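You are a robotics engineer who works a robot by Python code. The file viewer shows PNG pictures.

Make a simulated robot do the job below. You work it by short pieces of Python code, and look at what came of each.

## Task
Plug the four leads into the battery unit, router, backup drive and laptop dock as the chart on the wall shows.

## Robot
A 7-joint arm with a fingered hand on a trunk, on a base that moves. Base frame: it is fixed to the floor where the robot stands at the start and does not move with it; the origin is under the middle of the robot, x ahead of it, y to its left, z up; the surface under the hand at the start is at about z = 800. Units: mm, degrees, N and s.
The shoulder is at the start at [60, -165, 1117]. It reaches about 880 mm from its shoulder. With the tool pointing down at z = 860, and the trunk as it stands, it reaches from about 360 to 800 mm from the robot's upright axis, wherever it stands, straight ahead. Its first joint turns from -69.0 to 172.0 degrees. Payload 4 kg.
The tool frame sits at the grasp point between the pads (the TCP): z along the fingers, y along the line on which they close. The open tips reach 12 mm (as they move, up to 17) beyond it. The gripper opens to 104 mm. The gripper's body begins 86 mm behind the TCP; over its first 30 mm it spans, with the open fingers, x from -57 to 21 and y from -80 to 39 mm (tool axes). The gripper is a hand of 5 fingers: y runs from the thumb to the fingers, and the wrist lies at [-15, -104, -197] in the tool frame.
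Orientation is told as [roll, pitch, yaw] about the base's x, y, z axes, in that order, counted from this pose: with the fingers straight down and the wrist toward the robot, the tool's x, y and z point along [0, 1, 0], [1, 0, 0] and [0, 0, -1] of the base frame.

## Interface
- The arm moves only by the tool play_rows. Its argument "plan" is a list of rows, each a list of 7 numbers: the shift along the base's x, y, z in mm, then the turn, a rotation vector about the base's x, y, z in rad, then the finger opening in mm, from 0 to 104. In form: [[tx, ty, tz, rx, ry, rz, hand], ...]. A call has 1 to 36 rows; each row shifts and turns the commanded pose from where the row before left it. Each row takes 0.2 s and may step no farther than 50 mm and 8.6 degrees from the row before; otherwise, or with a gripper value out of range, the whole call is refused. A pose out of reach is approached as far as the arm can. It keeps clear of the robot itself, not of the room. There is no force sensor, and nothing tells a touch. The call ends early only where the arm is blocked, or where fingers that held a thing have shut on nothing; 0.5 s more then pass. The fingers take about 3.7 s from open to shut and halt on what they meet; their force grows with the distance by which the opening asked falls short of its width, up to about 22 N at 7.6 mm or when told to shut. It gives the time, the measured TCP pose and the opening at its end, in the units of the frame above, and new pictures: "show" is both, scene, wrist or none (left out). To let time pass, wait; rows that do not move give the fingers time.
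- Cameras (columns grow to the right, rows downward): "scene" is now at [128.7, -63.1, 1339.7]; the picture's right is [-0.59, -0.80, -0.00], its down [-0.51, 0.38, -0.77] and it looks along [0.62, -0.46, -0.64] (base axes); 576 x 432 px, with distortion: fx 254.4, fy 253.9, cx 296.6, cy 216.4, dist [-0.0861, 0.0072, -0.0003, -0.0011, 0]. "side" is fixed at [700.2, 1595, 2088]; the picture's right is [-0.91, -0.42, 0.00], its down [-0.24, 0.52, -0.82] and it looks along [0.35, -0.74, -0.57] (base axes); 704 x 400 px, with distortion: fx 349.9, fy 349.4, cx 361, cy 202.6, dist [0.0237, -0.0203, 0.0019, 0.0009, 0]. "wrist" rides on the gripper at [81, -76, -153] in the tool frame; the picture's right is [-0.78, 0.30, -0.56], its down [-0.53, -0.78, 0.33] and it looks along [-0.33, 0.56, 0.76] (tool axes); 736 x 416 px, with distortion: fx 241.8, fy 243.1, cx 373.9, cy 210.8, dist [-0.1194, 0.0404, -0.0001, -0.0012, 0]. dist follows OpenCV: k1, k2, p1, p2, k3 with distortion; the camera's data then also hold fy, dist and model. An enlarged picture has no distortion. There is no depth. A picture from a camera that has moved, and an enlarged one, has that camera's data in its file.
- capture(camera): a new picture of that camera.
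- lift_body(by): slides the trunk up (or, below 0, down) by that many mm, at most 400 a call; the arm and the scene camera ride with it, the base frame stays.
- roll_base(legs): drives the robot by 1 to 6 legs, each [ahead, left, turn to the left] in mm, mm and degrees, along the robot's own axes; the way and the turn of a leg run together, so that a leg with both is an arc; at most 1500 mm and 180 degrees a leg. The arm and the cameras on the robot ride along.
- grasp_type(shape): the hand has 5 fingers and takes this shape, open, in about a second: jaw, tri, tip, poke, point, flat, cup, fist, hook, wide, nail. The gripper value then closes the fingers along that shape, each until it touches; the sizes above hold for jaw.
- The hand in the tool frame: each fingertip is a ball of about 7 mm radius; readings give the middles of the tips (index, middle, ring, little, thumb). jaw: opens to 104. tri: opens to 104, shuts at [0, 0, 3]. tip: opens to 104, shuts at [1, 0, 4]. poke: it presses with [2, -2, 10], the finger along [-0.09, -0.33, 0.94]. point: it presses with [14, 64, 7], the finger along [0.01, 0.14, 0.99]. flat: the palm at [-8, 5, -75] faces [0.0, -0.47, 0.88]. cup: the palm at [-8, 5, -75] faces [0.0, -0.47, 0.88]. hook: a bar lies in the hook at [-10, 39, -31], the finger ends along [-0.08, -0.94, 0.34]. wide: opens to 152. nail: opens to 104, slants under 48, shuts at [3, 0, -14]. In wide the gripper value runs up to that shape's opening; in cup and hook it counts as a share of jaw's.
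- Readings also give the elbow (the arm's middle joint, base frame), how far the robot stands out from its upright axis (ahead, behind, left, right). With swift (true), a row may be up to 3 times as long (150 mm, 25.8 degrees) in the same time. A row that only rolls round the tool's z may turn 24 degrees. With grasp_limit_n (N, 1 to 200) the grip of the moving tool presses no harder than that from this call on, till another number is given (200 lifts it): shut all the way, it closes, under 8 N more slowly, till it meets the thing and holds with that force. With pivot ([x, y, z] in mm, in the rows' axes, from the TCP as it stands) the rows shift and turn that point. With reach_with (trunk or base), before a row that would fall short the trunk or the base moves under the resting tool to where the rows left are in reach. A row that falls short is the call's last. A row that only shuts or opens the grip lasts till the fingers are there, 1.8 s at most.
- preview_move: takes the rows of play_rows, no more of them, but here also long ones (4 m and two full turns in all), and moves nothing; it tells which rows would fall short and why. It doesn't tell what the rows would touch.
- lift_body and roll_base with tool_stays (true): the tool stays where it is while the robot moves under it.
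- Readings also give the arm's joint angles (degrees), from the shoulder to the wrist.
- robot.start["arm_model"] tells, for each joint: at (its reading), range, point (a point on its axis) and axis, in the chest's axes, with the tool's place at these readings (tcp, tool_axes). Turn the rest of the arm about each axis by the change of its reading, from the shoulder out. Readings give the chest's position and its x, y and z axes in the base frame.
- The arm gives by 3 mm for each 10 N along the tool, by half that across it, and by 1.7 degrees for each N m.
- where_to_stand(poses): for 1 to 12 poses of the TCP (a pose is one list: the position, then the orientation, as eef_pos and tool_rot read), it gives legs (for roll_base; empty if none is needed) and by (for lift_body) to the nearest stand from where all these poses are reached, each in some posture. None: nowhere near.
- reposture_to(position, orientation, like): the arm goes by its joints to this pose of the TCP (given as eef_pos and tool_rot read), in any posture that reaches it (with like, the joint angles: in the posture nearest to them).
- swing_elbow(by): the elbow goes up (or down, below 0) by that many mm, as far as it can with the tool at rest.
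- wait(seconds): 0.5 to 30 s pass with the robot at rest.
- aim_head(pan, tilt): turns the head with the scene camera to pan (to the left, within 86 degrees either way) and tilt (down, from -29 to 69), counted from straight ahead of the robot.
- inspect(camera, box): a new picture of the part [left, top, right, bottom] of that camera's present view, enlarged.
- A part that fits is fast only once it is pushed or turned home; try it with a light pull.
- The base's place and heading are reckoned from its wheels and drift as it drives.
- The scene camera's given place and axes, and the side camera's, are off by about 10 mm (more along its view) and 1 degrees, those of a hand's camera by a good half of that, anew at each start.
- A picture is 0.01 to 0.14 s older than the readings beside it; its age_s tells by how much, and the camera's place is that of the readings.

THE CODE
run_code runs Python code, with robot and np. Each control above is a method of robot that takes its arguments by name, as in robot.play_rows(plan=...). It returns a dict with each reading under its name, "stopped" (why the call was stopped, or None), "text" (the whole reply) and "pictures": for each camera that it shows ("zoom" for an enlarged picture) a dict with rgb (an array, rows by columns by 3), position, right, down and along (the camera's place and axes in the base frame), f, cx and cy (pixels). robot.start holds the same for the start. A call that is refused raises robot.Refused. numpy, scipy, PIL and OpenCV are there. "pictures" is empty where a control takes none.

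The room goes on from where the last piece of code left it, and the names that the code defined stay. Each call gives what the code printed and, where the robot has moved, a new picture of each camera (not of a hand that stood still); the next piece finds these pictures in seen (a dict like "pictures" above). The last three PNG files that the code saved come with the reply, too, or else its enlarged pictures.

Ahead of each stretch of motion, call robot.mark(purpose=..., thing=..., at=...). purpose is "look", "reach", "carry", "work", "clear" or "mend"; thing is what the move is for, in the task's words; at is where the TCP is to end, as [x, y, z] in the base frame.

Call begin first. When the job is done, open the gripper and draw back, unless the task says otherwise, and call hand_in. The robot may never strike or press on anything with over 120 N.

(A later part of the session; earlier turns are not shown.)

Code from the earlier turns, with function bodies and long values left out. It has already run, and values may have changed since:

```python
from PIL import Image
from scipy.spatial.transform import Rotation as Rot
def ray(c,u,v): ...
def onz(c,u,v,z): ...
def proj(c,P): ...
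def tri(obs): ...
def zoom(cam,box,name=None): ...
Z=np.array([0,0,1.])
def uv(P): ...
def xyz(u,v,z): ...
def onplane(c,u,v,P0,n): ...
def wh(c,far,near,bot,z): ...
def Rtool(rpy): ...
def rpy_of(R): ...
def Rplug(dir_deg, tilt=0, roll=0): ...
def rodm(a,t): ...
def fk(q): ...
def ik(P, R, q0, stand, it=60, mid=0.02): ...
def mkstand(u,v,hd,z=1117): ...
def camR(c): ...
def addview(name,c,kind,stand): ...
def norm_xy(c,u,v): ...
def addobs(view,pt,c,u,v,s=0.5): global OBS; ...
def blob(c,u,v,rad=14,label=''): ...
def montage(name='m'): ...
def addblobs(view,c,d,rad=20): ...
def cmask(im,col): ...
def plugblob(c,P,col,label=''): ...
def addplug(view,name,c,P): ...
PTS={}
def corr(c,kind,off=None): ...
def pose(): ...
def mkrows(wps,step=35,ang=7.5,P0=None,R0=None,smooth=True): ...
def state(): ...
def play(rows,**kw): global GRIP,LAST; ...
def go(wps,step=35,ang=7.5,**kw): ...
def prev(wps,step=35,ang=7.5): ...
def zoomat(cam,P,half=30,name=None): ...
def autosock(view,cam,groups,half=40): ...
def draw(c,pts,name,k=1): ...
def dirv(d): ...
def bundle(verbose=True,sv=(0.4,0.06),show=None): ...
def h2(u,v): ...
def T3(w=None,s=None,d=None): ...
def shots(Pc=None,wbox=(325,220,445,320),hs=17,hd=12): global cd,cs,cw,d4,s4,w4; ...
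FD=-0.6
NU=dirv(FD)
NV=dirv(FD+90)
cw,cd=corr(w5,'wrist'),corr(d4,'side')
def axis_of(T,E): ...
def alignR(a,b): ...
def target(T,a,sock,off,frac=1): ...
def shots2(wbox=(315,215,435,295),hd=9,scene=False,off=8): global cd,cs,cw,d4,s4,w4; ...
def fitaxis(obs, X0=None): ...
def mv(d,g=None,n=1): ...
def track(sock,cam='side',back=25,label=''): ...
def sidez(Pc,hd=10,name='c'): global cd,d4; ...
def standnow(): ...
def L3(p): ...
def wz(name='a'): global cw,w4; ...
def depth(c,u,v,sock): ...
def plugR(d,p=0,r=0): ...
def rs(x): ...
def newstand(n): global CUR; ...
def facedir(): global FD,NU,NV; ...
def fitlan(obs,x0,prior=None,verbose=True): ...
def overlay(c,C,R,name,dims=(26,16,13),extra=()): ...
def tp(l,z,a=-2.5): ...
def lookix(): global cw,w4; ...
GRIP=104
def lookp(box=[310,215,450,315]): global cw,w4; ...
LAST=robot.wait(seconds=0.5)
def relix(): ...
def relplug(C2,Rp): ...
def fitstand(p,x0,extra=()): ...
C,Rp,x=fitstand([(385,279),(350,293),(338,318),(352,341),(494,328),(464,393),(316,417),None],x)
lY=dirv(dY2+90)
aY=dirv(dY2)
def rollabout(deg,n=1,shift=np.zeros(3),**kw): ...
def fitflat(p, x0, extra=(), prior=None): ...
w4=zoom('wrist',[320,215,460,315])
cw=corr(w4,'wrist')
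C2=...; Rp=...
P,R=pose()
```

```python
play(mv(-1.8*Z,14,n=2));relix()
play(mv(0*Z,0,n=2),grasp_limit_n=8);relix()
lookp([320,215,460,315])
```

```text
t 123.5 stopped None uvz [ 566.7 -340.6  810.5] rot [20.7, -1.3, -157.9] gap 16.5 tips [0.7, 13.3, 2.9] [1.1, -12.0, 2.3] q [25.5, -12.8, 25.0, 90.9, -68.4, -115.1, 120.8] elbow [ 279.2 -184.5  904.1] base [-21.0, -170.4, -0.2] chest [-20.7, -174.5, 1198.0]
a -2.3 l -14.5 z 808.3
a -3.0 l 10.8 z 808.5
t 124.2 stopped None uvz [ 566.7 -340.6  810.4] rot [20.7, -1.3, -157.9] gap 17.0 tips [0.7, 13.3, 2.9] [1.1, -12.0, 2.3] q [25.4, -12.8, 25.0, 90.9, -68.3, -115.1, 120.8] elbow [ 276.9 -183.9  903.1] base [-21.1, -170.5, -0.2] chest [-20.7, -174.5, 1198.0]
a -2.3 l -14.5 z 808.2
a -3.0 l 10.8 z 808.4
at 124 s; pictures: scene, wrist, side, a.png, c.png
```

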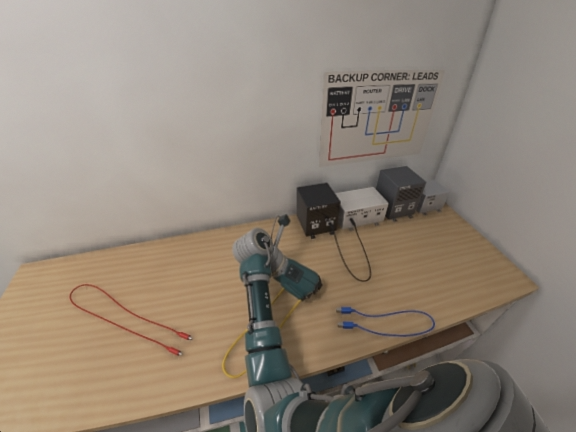

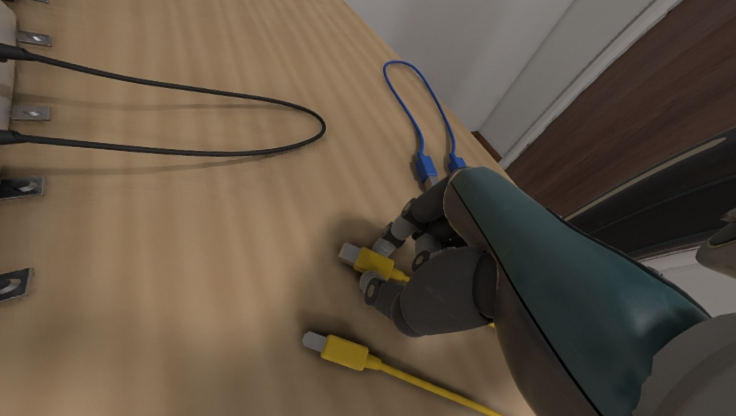

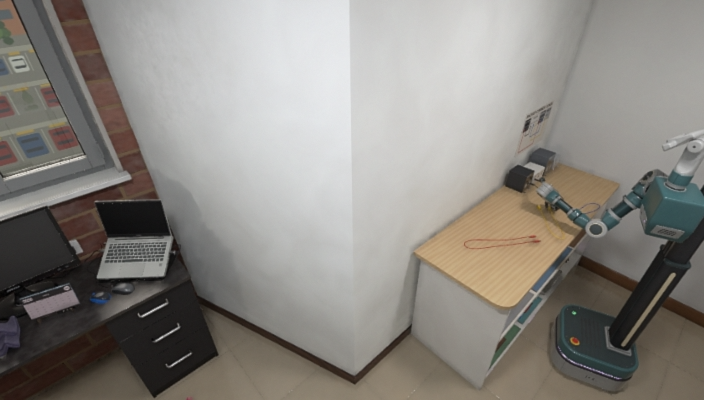

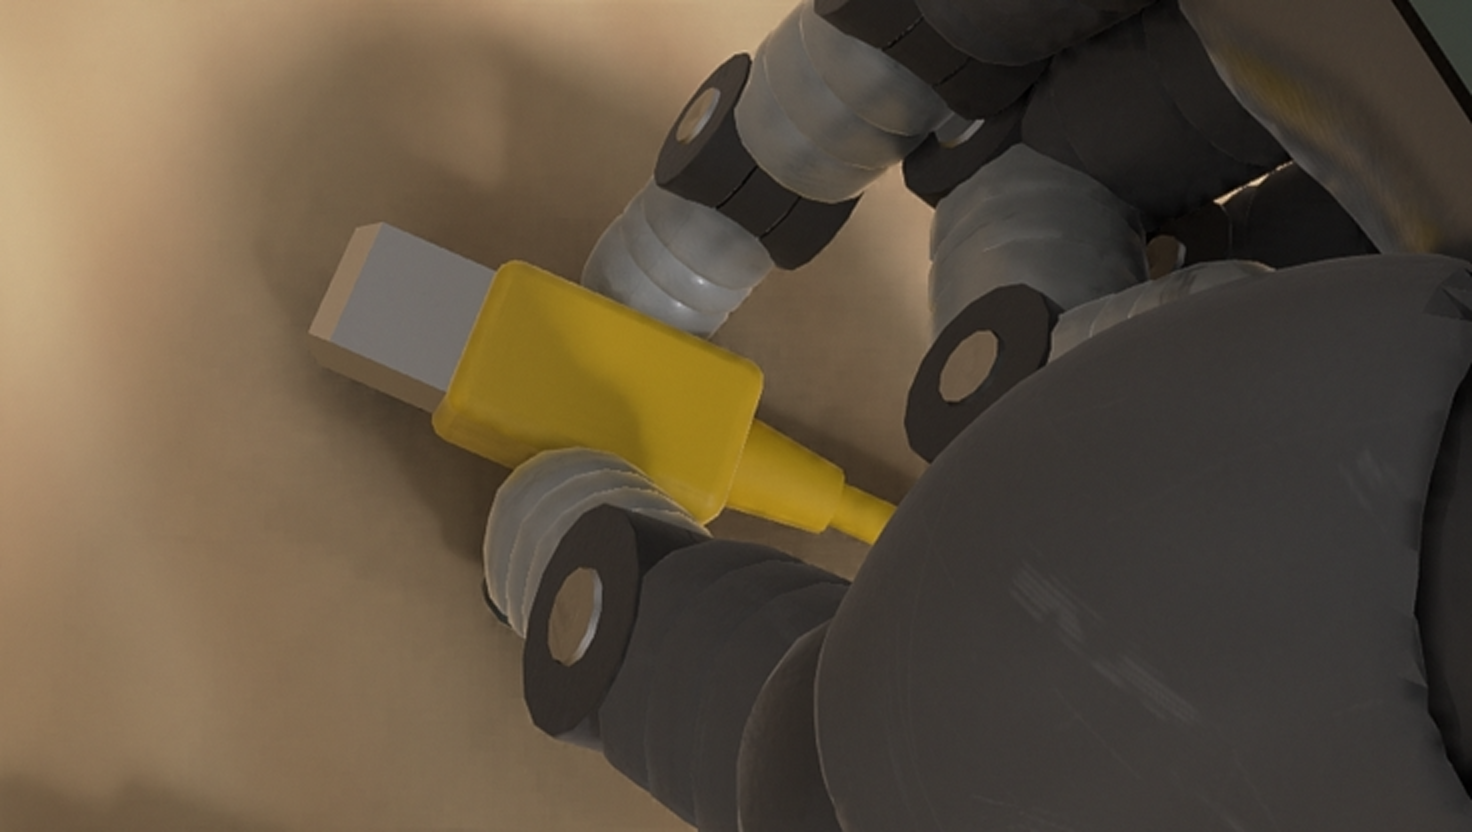

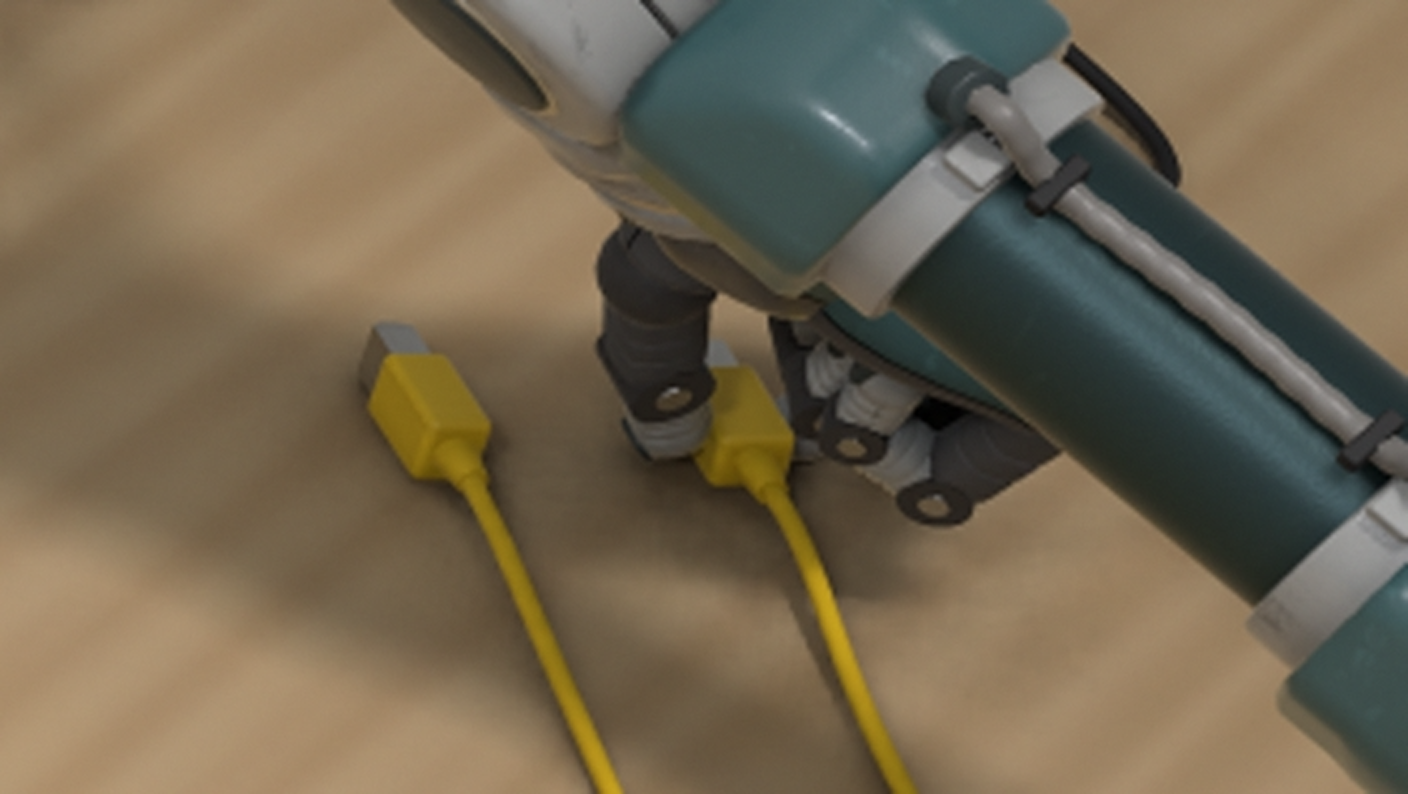

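```python
import inspect as _i
state()
```

```text
t 124.2 stopped None uvz [ 566.7 -340.6  810.4] rot [20.7, -1.3, -157.9] gap 17.0 tips [0.7, 13.3, 2.9] [1.1, -12.0, 2.3] q [25.4, -12.8, 25.0, 90.9, -68.3, -115.1, 120.8] elbow [ 276.9 -183.9  903.1] base [-21.1, -170.5, -0.2] chest [-20.7, -174.5, 1198.0]
at 124 s; pictures: none, as the robot has not moved
```

```python
a=robot.capture(camera='scene')['pictures']['scene'];Image.fromarray(a['rgb']).resize((1152,864),Image.BICUBIC).save('s.png')
w4=zoom('wrist',[320,215,460,315]);draw(w4,[],'a',2);cw=corr(w4,'wrist')
z=zoomat('side',xyz(560,-500,820),380);draw(z,[],'c',2)
```

```text
at 124 s; pictures: s.png, a.png, c.png
```

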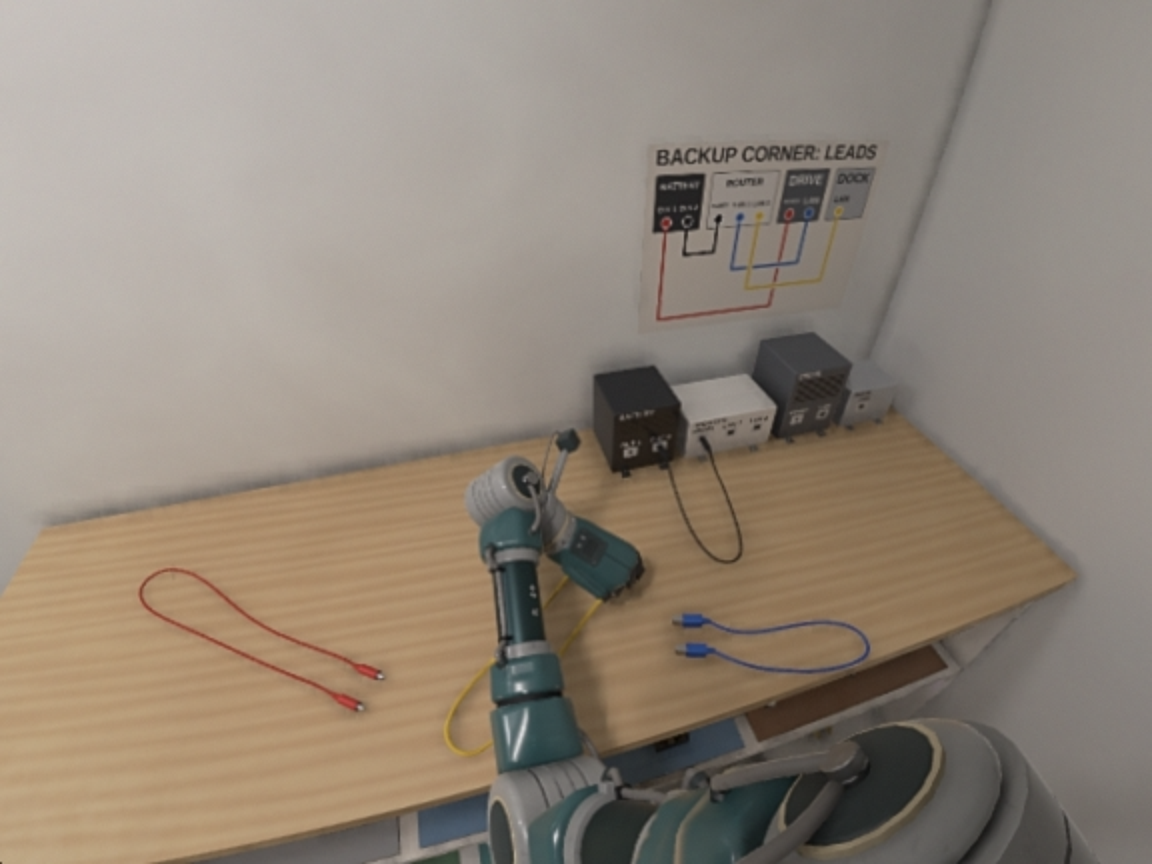

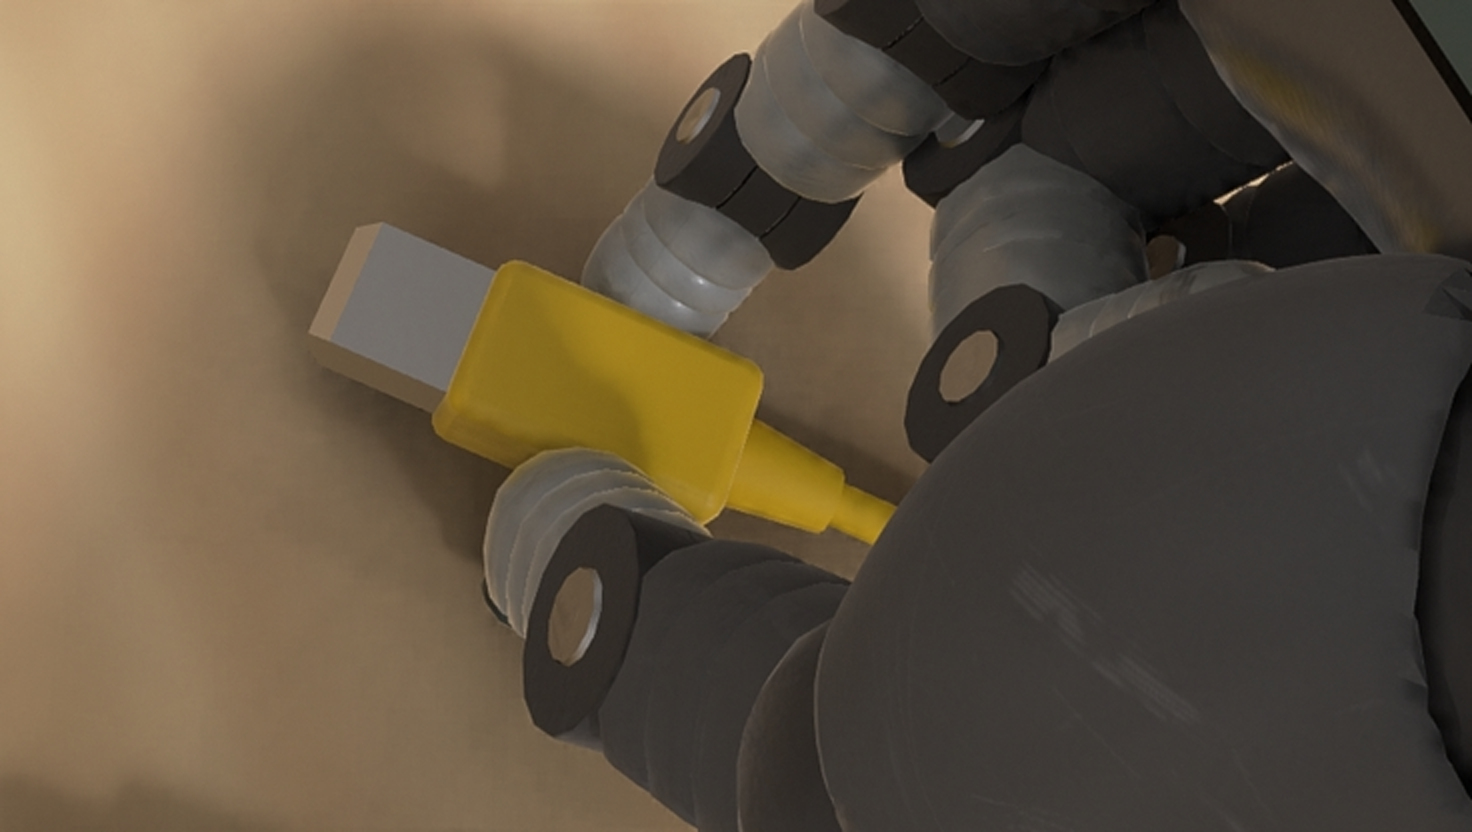

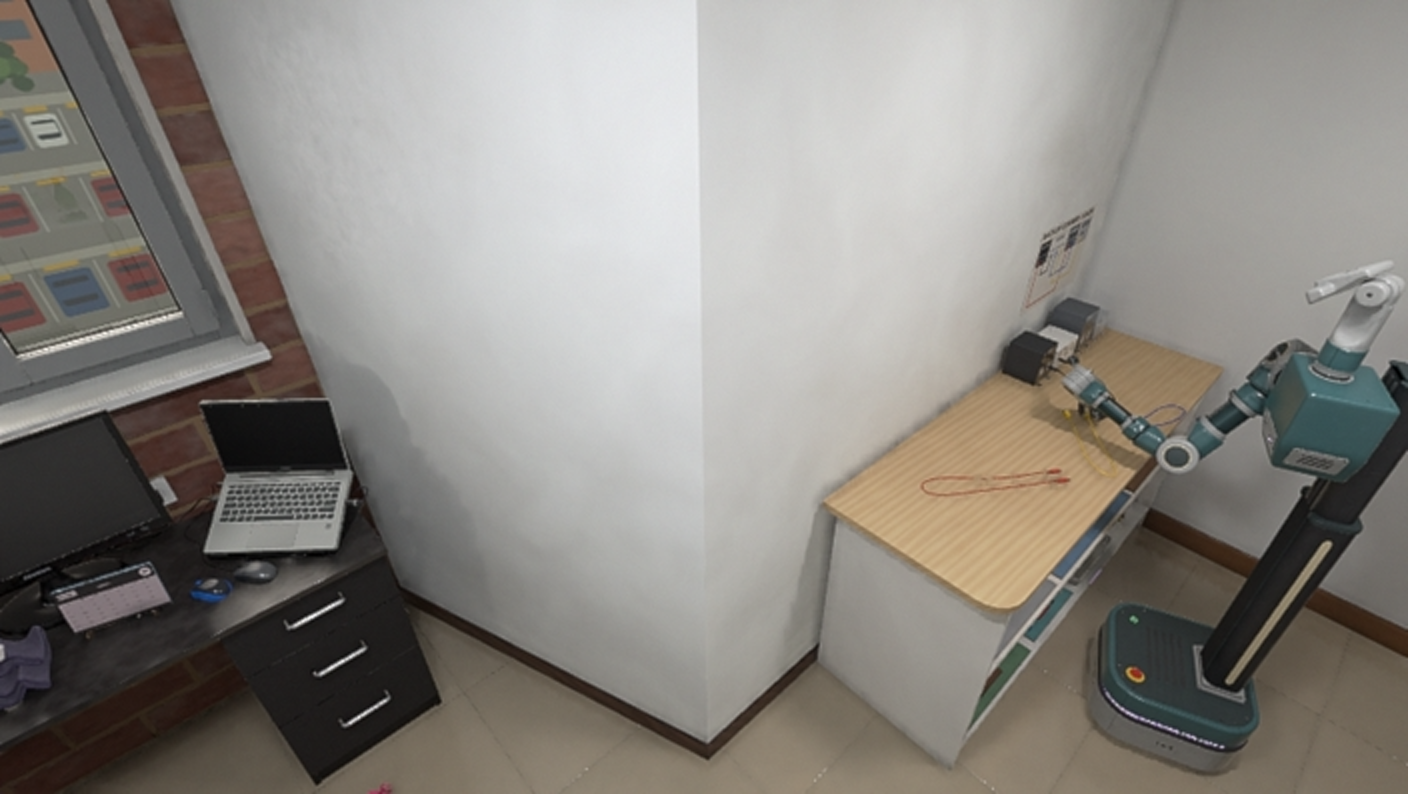

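```python
C,Rp,x=fitflat([(383,222),(329,340),(497,271),(446,391),(320,366),(836,503),(358,227),(308,332)],[568,-345,806.5,-48,0,0],prior=[(2,806.3,0.5)])
P,R=pose();print('in tool',R.T@(C-P),R.T@Rp)
robot.mark(purpose='carry',thing='yellow lead, first plug, to router LAN 2',at=L3(PTS['lan2']-42*NU+3*Z))
play(mv(4*Z)+mv(8*Z)+mv(8*Z)+mv(10*Z),grasp_limit_n=12)
w4=zoom('wrist',[320,215,460,315]);draw(w4,[],'a',2);cw=corr(w4,'wrist');sidez(C+30*Z,9)
```

```text
centre [ 568.8 -344.5  806.6] dir,pitch,roll [-48.6  -0.9  -4.1] sd [0.2 0.2 0.4 0.6 1.4 1.9] res [ 0.3  0.8  0.7 -0.6 -0.9  0.  -0.5 -0.8  0.9  0.1 -0.7 -0.1  0.2 -1.2
 -0.9  1.6  0.5]
in tool [2.7 1.  5.1] [[ 0.9  0.   0.4]
 [ 0.  -1.  -0. ]
 [ 0.4  0.1 -0.9]]
t 125.4 stopped None uvz [ 566.2 -342.5  835.8] rot [20.4, -1.5, -158.0] gap 15.8 tips [0.5, 13.1, 2.2] [0.2, -14.2, 2.8] q [27.9, -15.0, 27.1, 93.7, -73.3, -115.1, 115.8] elbow [ 285.6 -167.4  913.1] base [-21.1, -170.5, -0.2] chest [-20.2, -174.0, 1197.6]
at 125 s; pictures: scene, wrist, side, a.png, c.png
```

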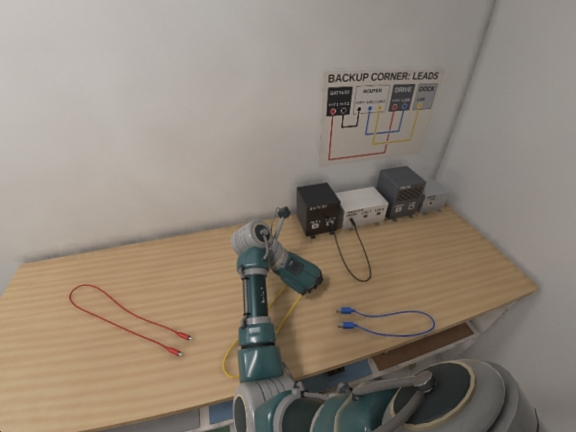

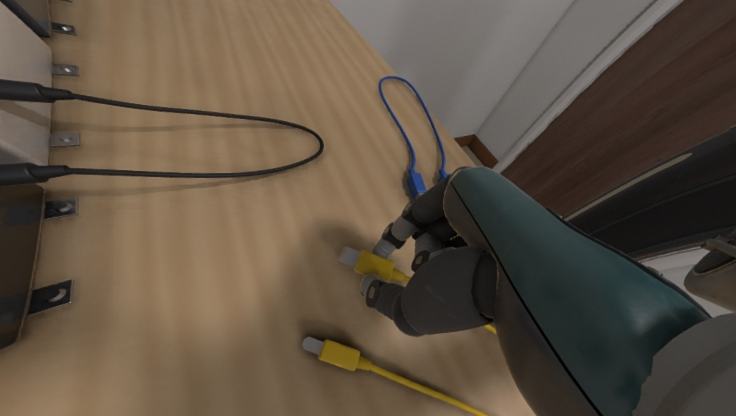

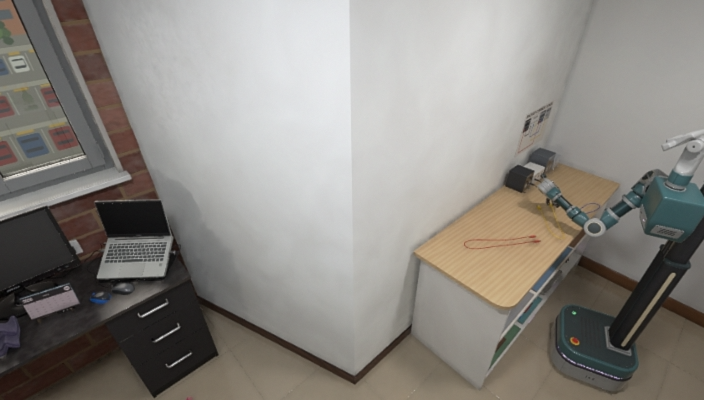

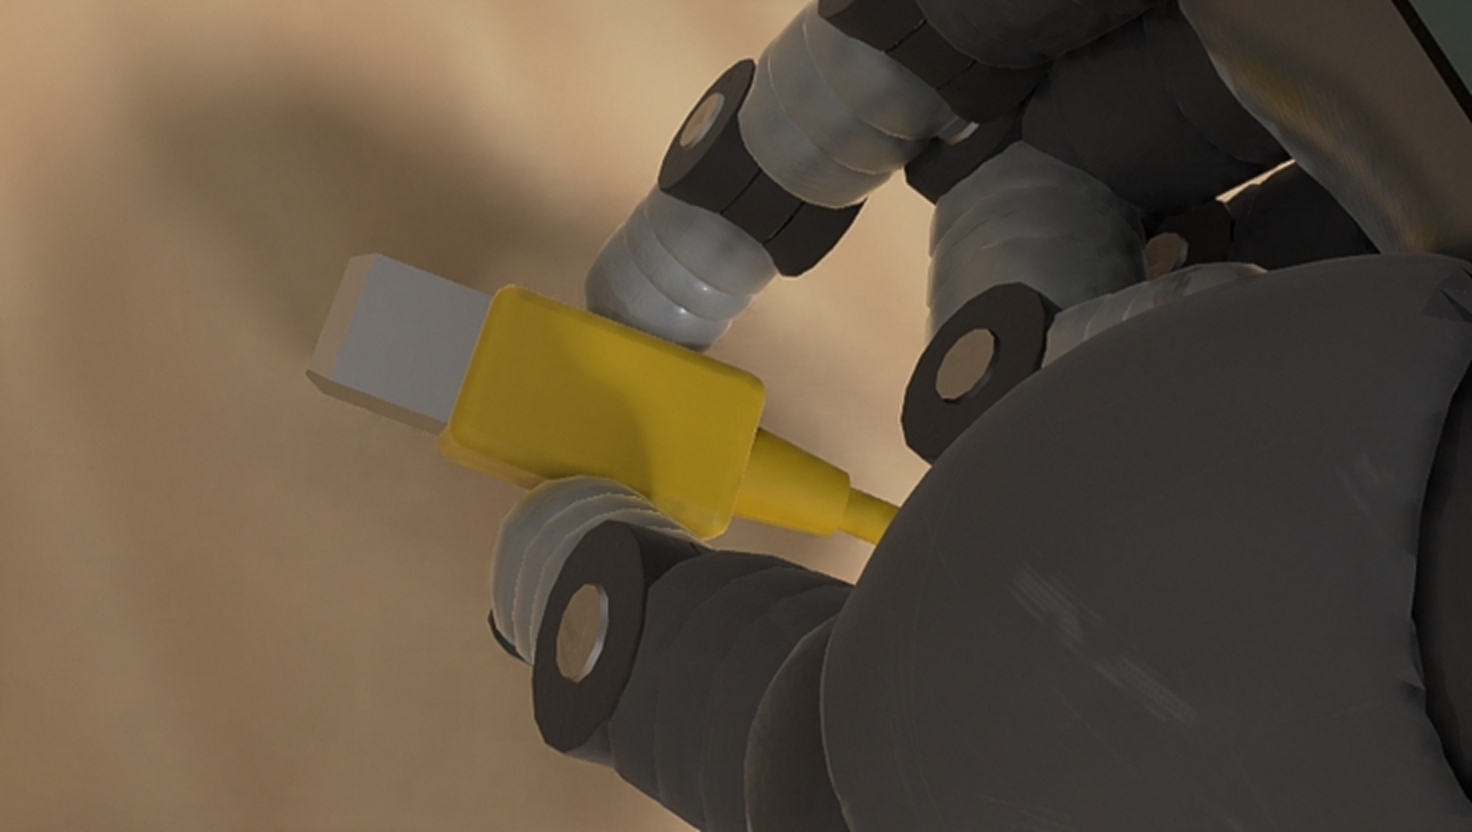

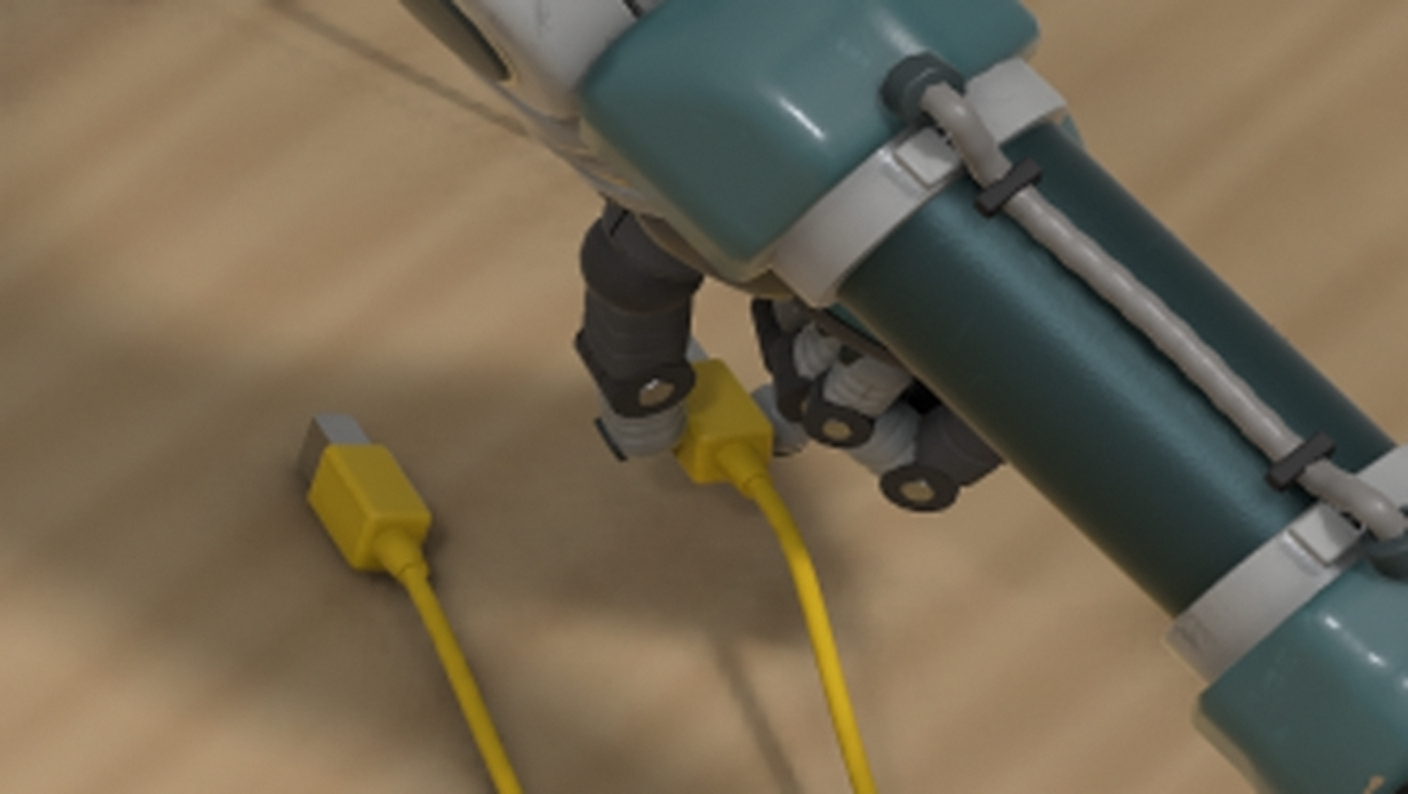

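```python
C,Rp,x=fitflat([(377,253),(327,377),(493,295),(447,424),(322,393),(843,505),(351,258),(306,371)],[568,-345,833,-48,0,0],extra=[(cd,(-23.6,0,0),754,484,3)])
P,R=pose();print('in tool',R.T@(C-P),Rot.from_matrix(R.T@Rp).as_euler('YZX',degrees=True));relplug(C,Rp)
overlay(cw,C,Rp,'a',dims=(26,15,12.6));overlay(cd,C,Rp,'c',dims=(26,15,12.6))
```

```text
centre [ 568.  -344.   831.8] dir,pitch,roll [-45.5  -1.5  -9.6] sd [0.3 0.2 0.8 0.7 1.5 2. ] res [-0.3  0.1  0.5  0.1 -0.6  0.2 -0.4 -0.8  0.5  0.8  0.3  1.   0.2 -2.2
 -1.   0.9  1.5  0.5]
in tool [ 0.8 -0.4  4.5] [-21.9  -1.8 171.9]
plug l -2.4 index [ -1.6 -13.6   0.1] thumb [-0.8 13.5  3.3]
at 125 s; pictures: a.png, c.png
```

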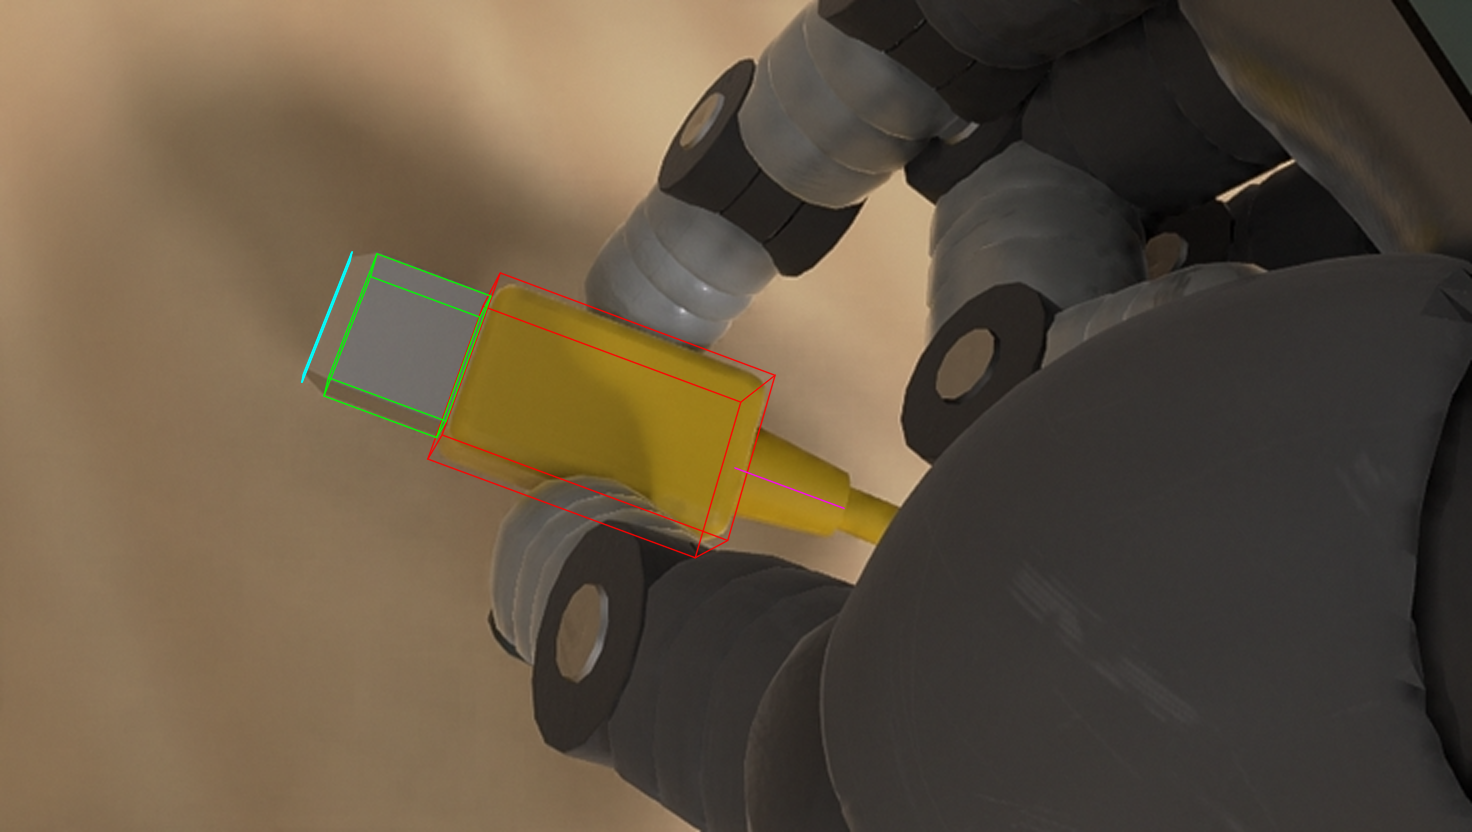

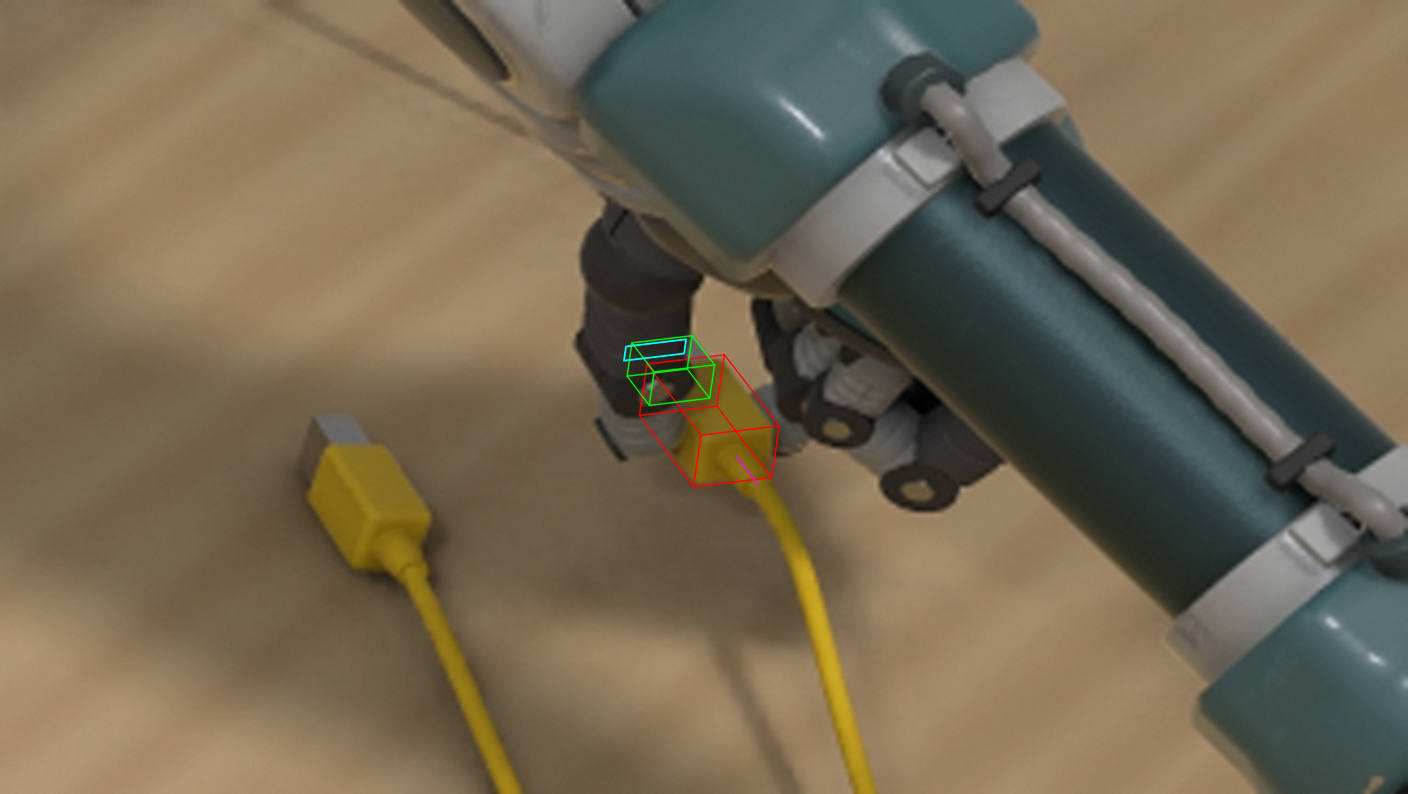

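```python
def lantarget(C,Rp,sock,off,dz=0,dv=0,roll=0,pitch=0):
    P,R=pose();Q=plugR(FD,pitch,roll)@Rp.T
    return PTS[sock]-(off+26)*NU+dz*Z+dv*NV+Q@(P-C),Q@R
def intool():
    global CT,RT
    P,R=pose();CT,RT=R.T@(C-P),R.T@Rp;print('in tool',CT,Rot.from_matrix(RT).as_euler('YZX',degrees=True))
    print('index',Rp.T@(P+R@LAST['fingertips'][0]-C),'thumb',Rp.T@(P+R@LAST['fingertips'][4]-C))
intool();print(FD)
Pt,Rt=lantarget(C,Rp,'lan2',12)
P,R=pose()
from scipy.spatial.transform import Slerp
def rmix(A,B,f):return Slerp([0,1],Rot.from_matrix([A,B]))(f).as_matrix()
wps=[(xyz(575,-375,885),rmix(R,Rt,.05)),(xyz(625,-540,915),rmix(R,Rt,.55)),(xyz(675,-650,880),Rt),(Pt-15*NU+3*Z,Rt,None,20),(Pt,Rt,None,10)]
rows=mkrows(wps,30,6);print(len(rows),uv(Pt));print(robot.preview_move(plan=rows)['text'])
print(ik(Pt+30*NU,Rt,LAST['joint angles'],standnow()))
```

```text
in tool [ 0.8 -0.4  4.5] [-21.9  -1.8 171.9]
index [ -1.6 -13.6   0.1] thumb [-0.8 13.5  3.3]
-0.49042475724701845
18 [ 720.1 -662.9  849.1]
every row is in reach
fingertips at the last pose, as now bent (base frame): [[437.0, -886.0, 846.0], [412.0, -867.0, 901.0], [395.0, -858.0, 901.0], [384.0, -852.0, 902.0], [447.0, -861.0, 849.0]]
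(array([ 40.2,  31.1,  45.3,  54.2, -26.7, -71.4,  68. ]), np.float64(0.0006272005099836875), np.float64(7.016520686967681e-05), array([ 402. , -407.6,  990.4]), array([ 666.9, -581.5, 1040. ]))
at 125 s; pictures: scene, wrist, side
```

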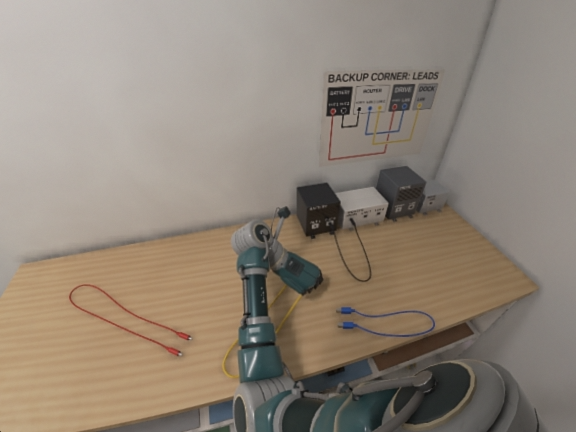

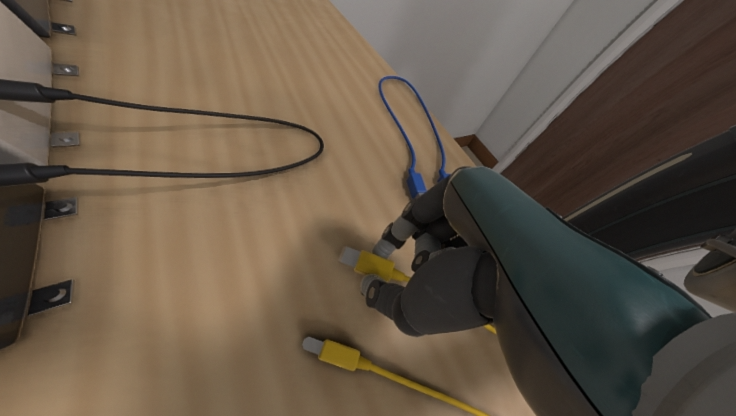

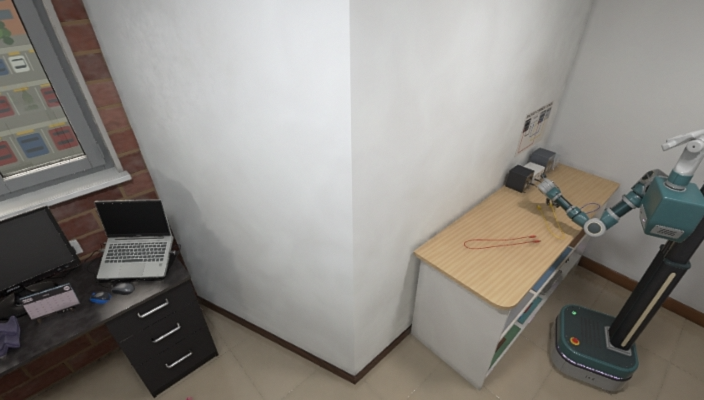

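```python
go(wps,30,6,grasp_limit_n=15)
def lookl(box=[300,200,440,300],hd=9,off=12):
    global w4,cw
    P,R=pose();w4=zoom('wrist',box);cw=corr(w4,'wrist');draw(w4,[],'a',2);sidez(P+R@CT+off*NU,hd)
lookl()
```

```text
t 129.5 stopped None uvz [ 720.2 -662.   849.2] rot [21.5, 8.2, -113.3] gap 13.4 tips [0.5, 13.1, 2.2] [0.7, -13.1, 2.7] q [34.5, 27.4, 48.1, 66.5, -25.2, -76.7, 65.0] elbow [ 379.8 -399.1  962.2] base [-21.1, -170.5, -0.2] chest [-21.4, -176.4, 1197.7]
 err [0.08 0.91 0.09] [ 0.07  0.09 -0.23]
at 129 s; pictures: scene, wrist, side, a.png, c.png
```

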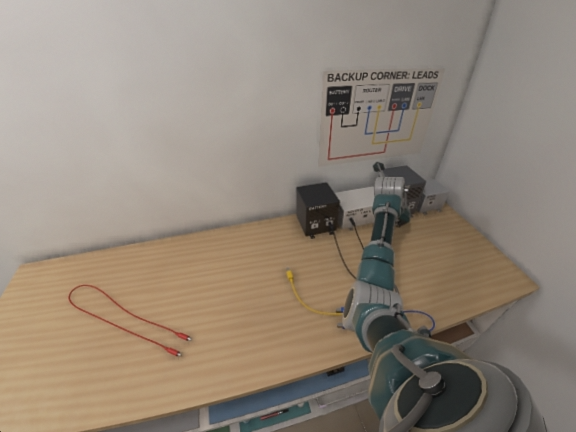

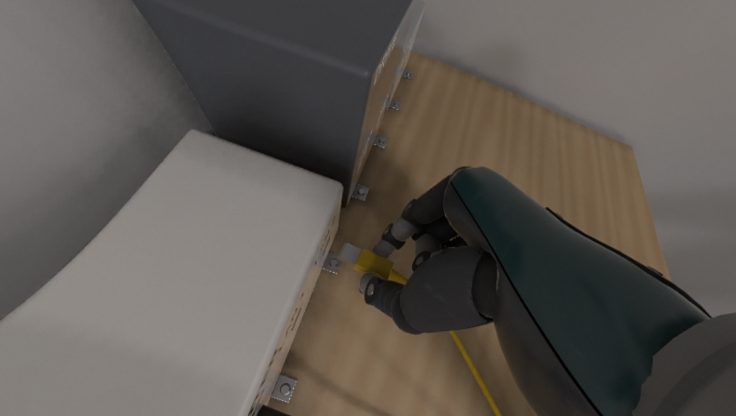

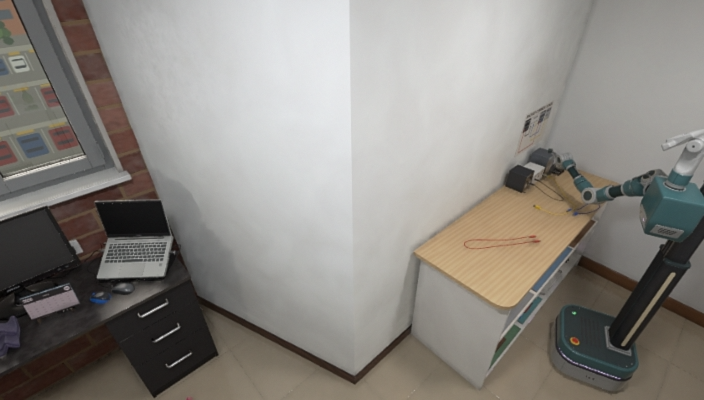

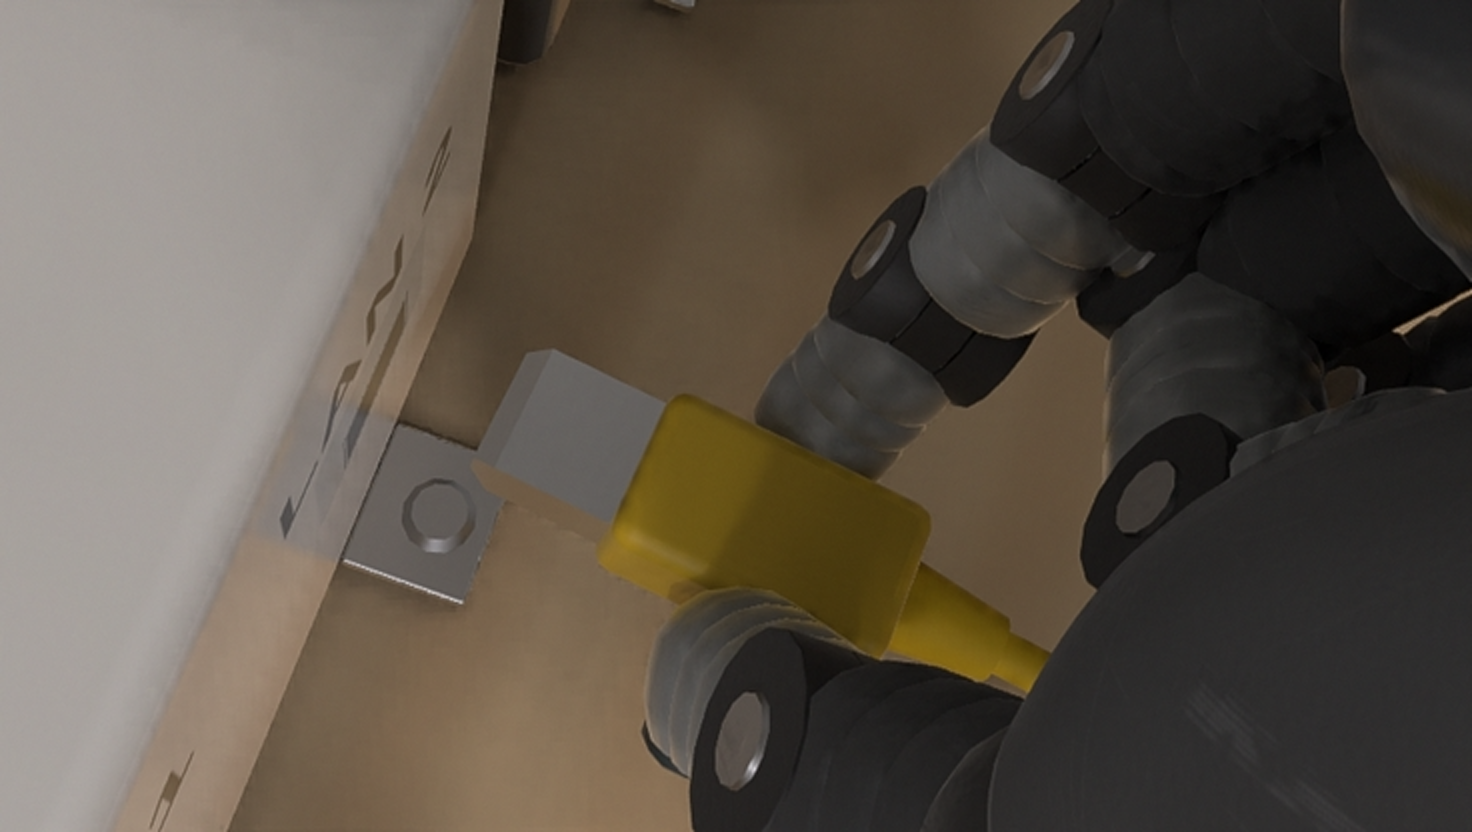

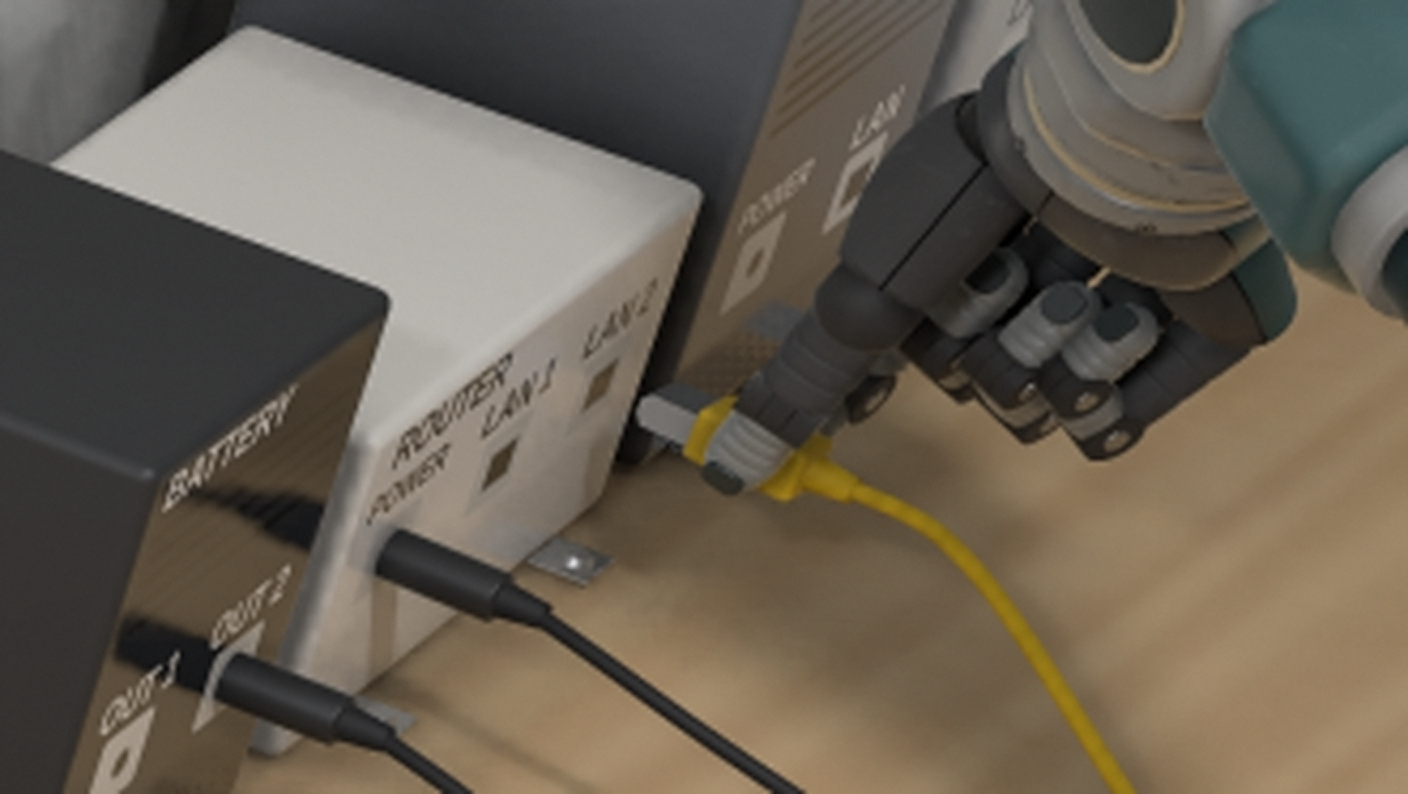

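```python
C,Rp,x=fitflat([(553,348),(493,465),(666,403),(609,522),(484,486),(1000,648),(528,352),(472,460)],[722,-662,845,0,0,0],extra=[(cd,(-23.6,0,0),854,489,3),(cd,(26,5.85,0),637,405,3)])
intool()
def sockc(s,w=6.25,h=4.5):return [PTS[s]+a*w*NV+b*h*Z for a in (1,-1) for b in (1,-1)]
overlay(cw,C,Rp,'a',dims=(26,15,12.6),extra=sockc('lan2'));overlay(cd,C,Rp,'c',dims=(26,15,12.6),extra=sockc('lan2'))
def rel(s):
    T=C+26*Rp[:,0]-PTS[s];print('tip rel socket: along %.1f left %.1f up %.1f'%(T@NU,T@NV,T[2]))
rel('lan2')
print(tri([(cw,*h2(376,372)),(cd,*h2(599,384))]),uv(PTS['lan2']))
```

```text
centre [ 724.4 -662.7  843.8] dir,pitch,roll [-5.8  1.3  3.4] sd [0.1 0.2 0.5 0.4 1.  1.8] res [ 0.   0.1  0.7  0.2 -0.6 -0.5 -0.1 -0.5  0.5  1.1  0.   0.5 -0.1 -2.1
 -1.1  0.5  0.9  0.4 -0.5  0.2]
in tool [2.1 1.3 6.5] [-19.8   3.  175.1]
index [ -2.3 -12.2   2.4] thumb [-3.3 13.9  4.3]
tip rel socket: along -10.3 left -3.0 up -0.9
(array([ 477.2, -891.1,  843.9]), [0.1, 0.1]) [ 760.6 -662.4  845.3]
at 129 s; pictures: a.png, c.png
```

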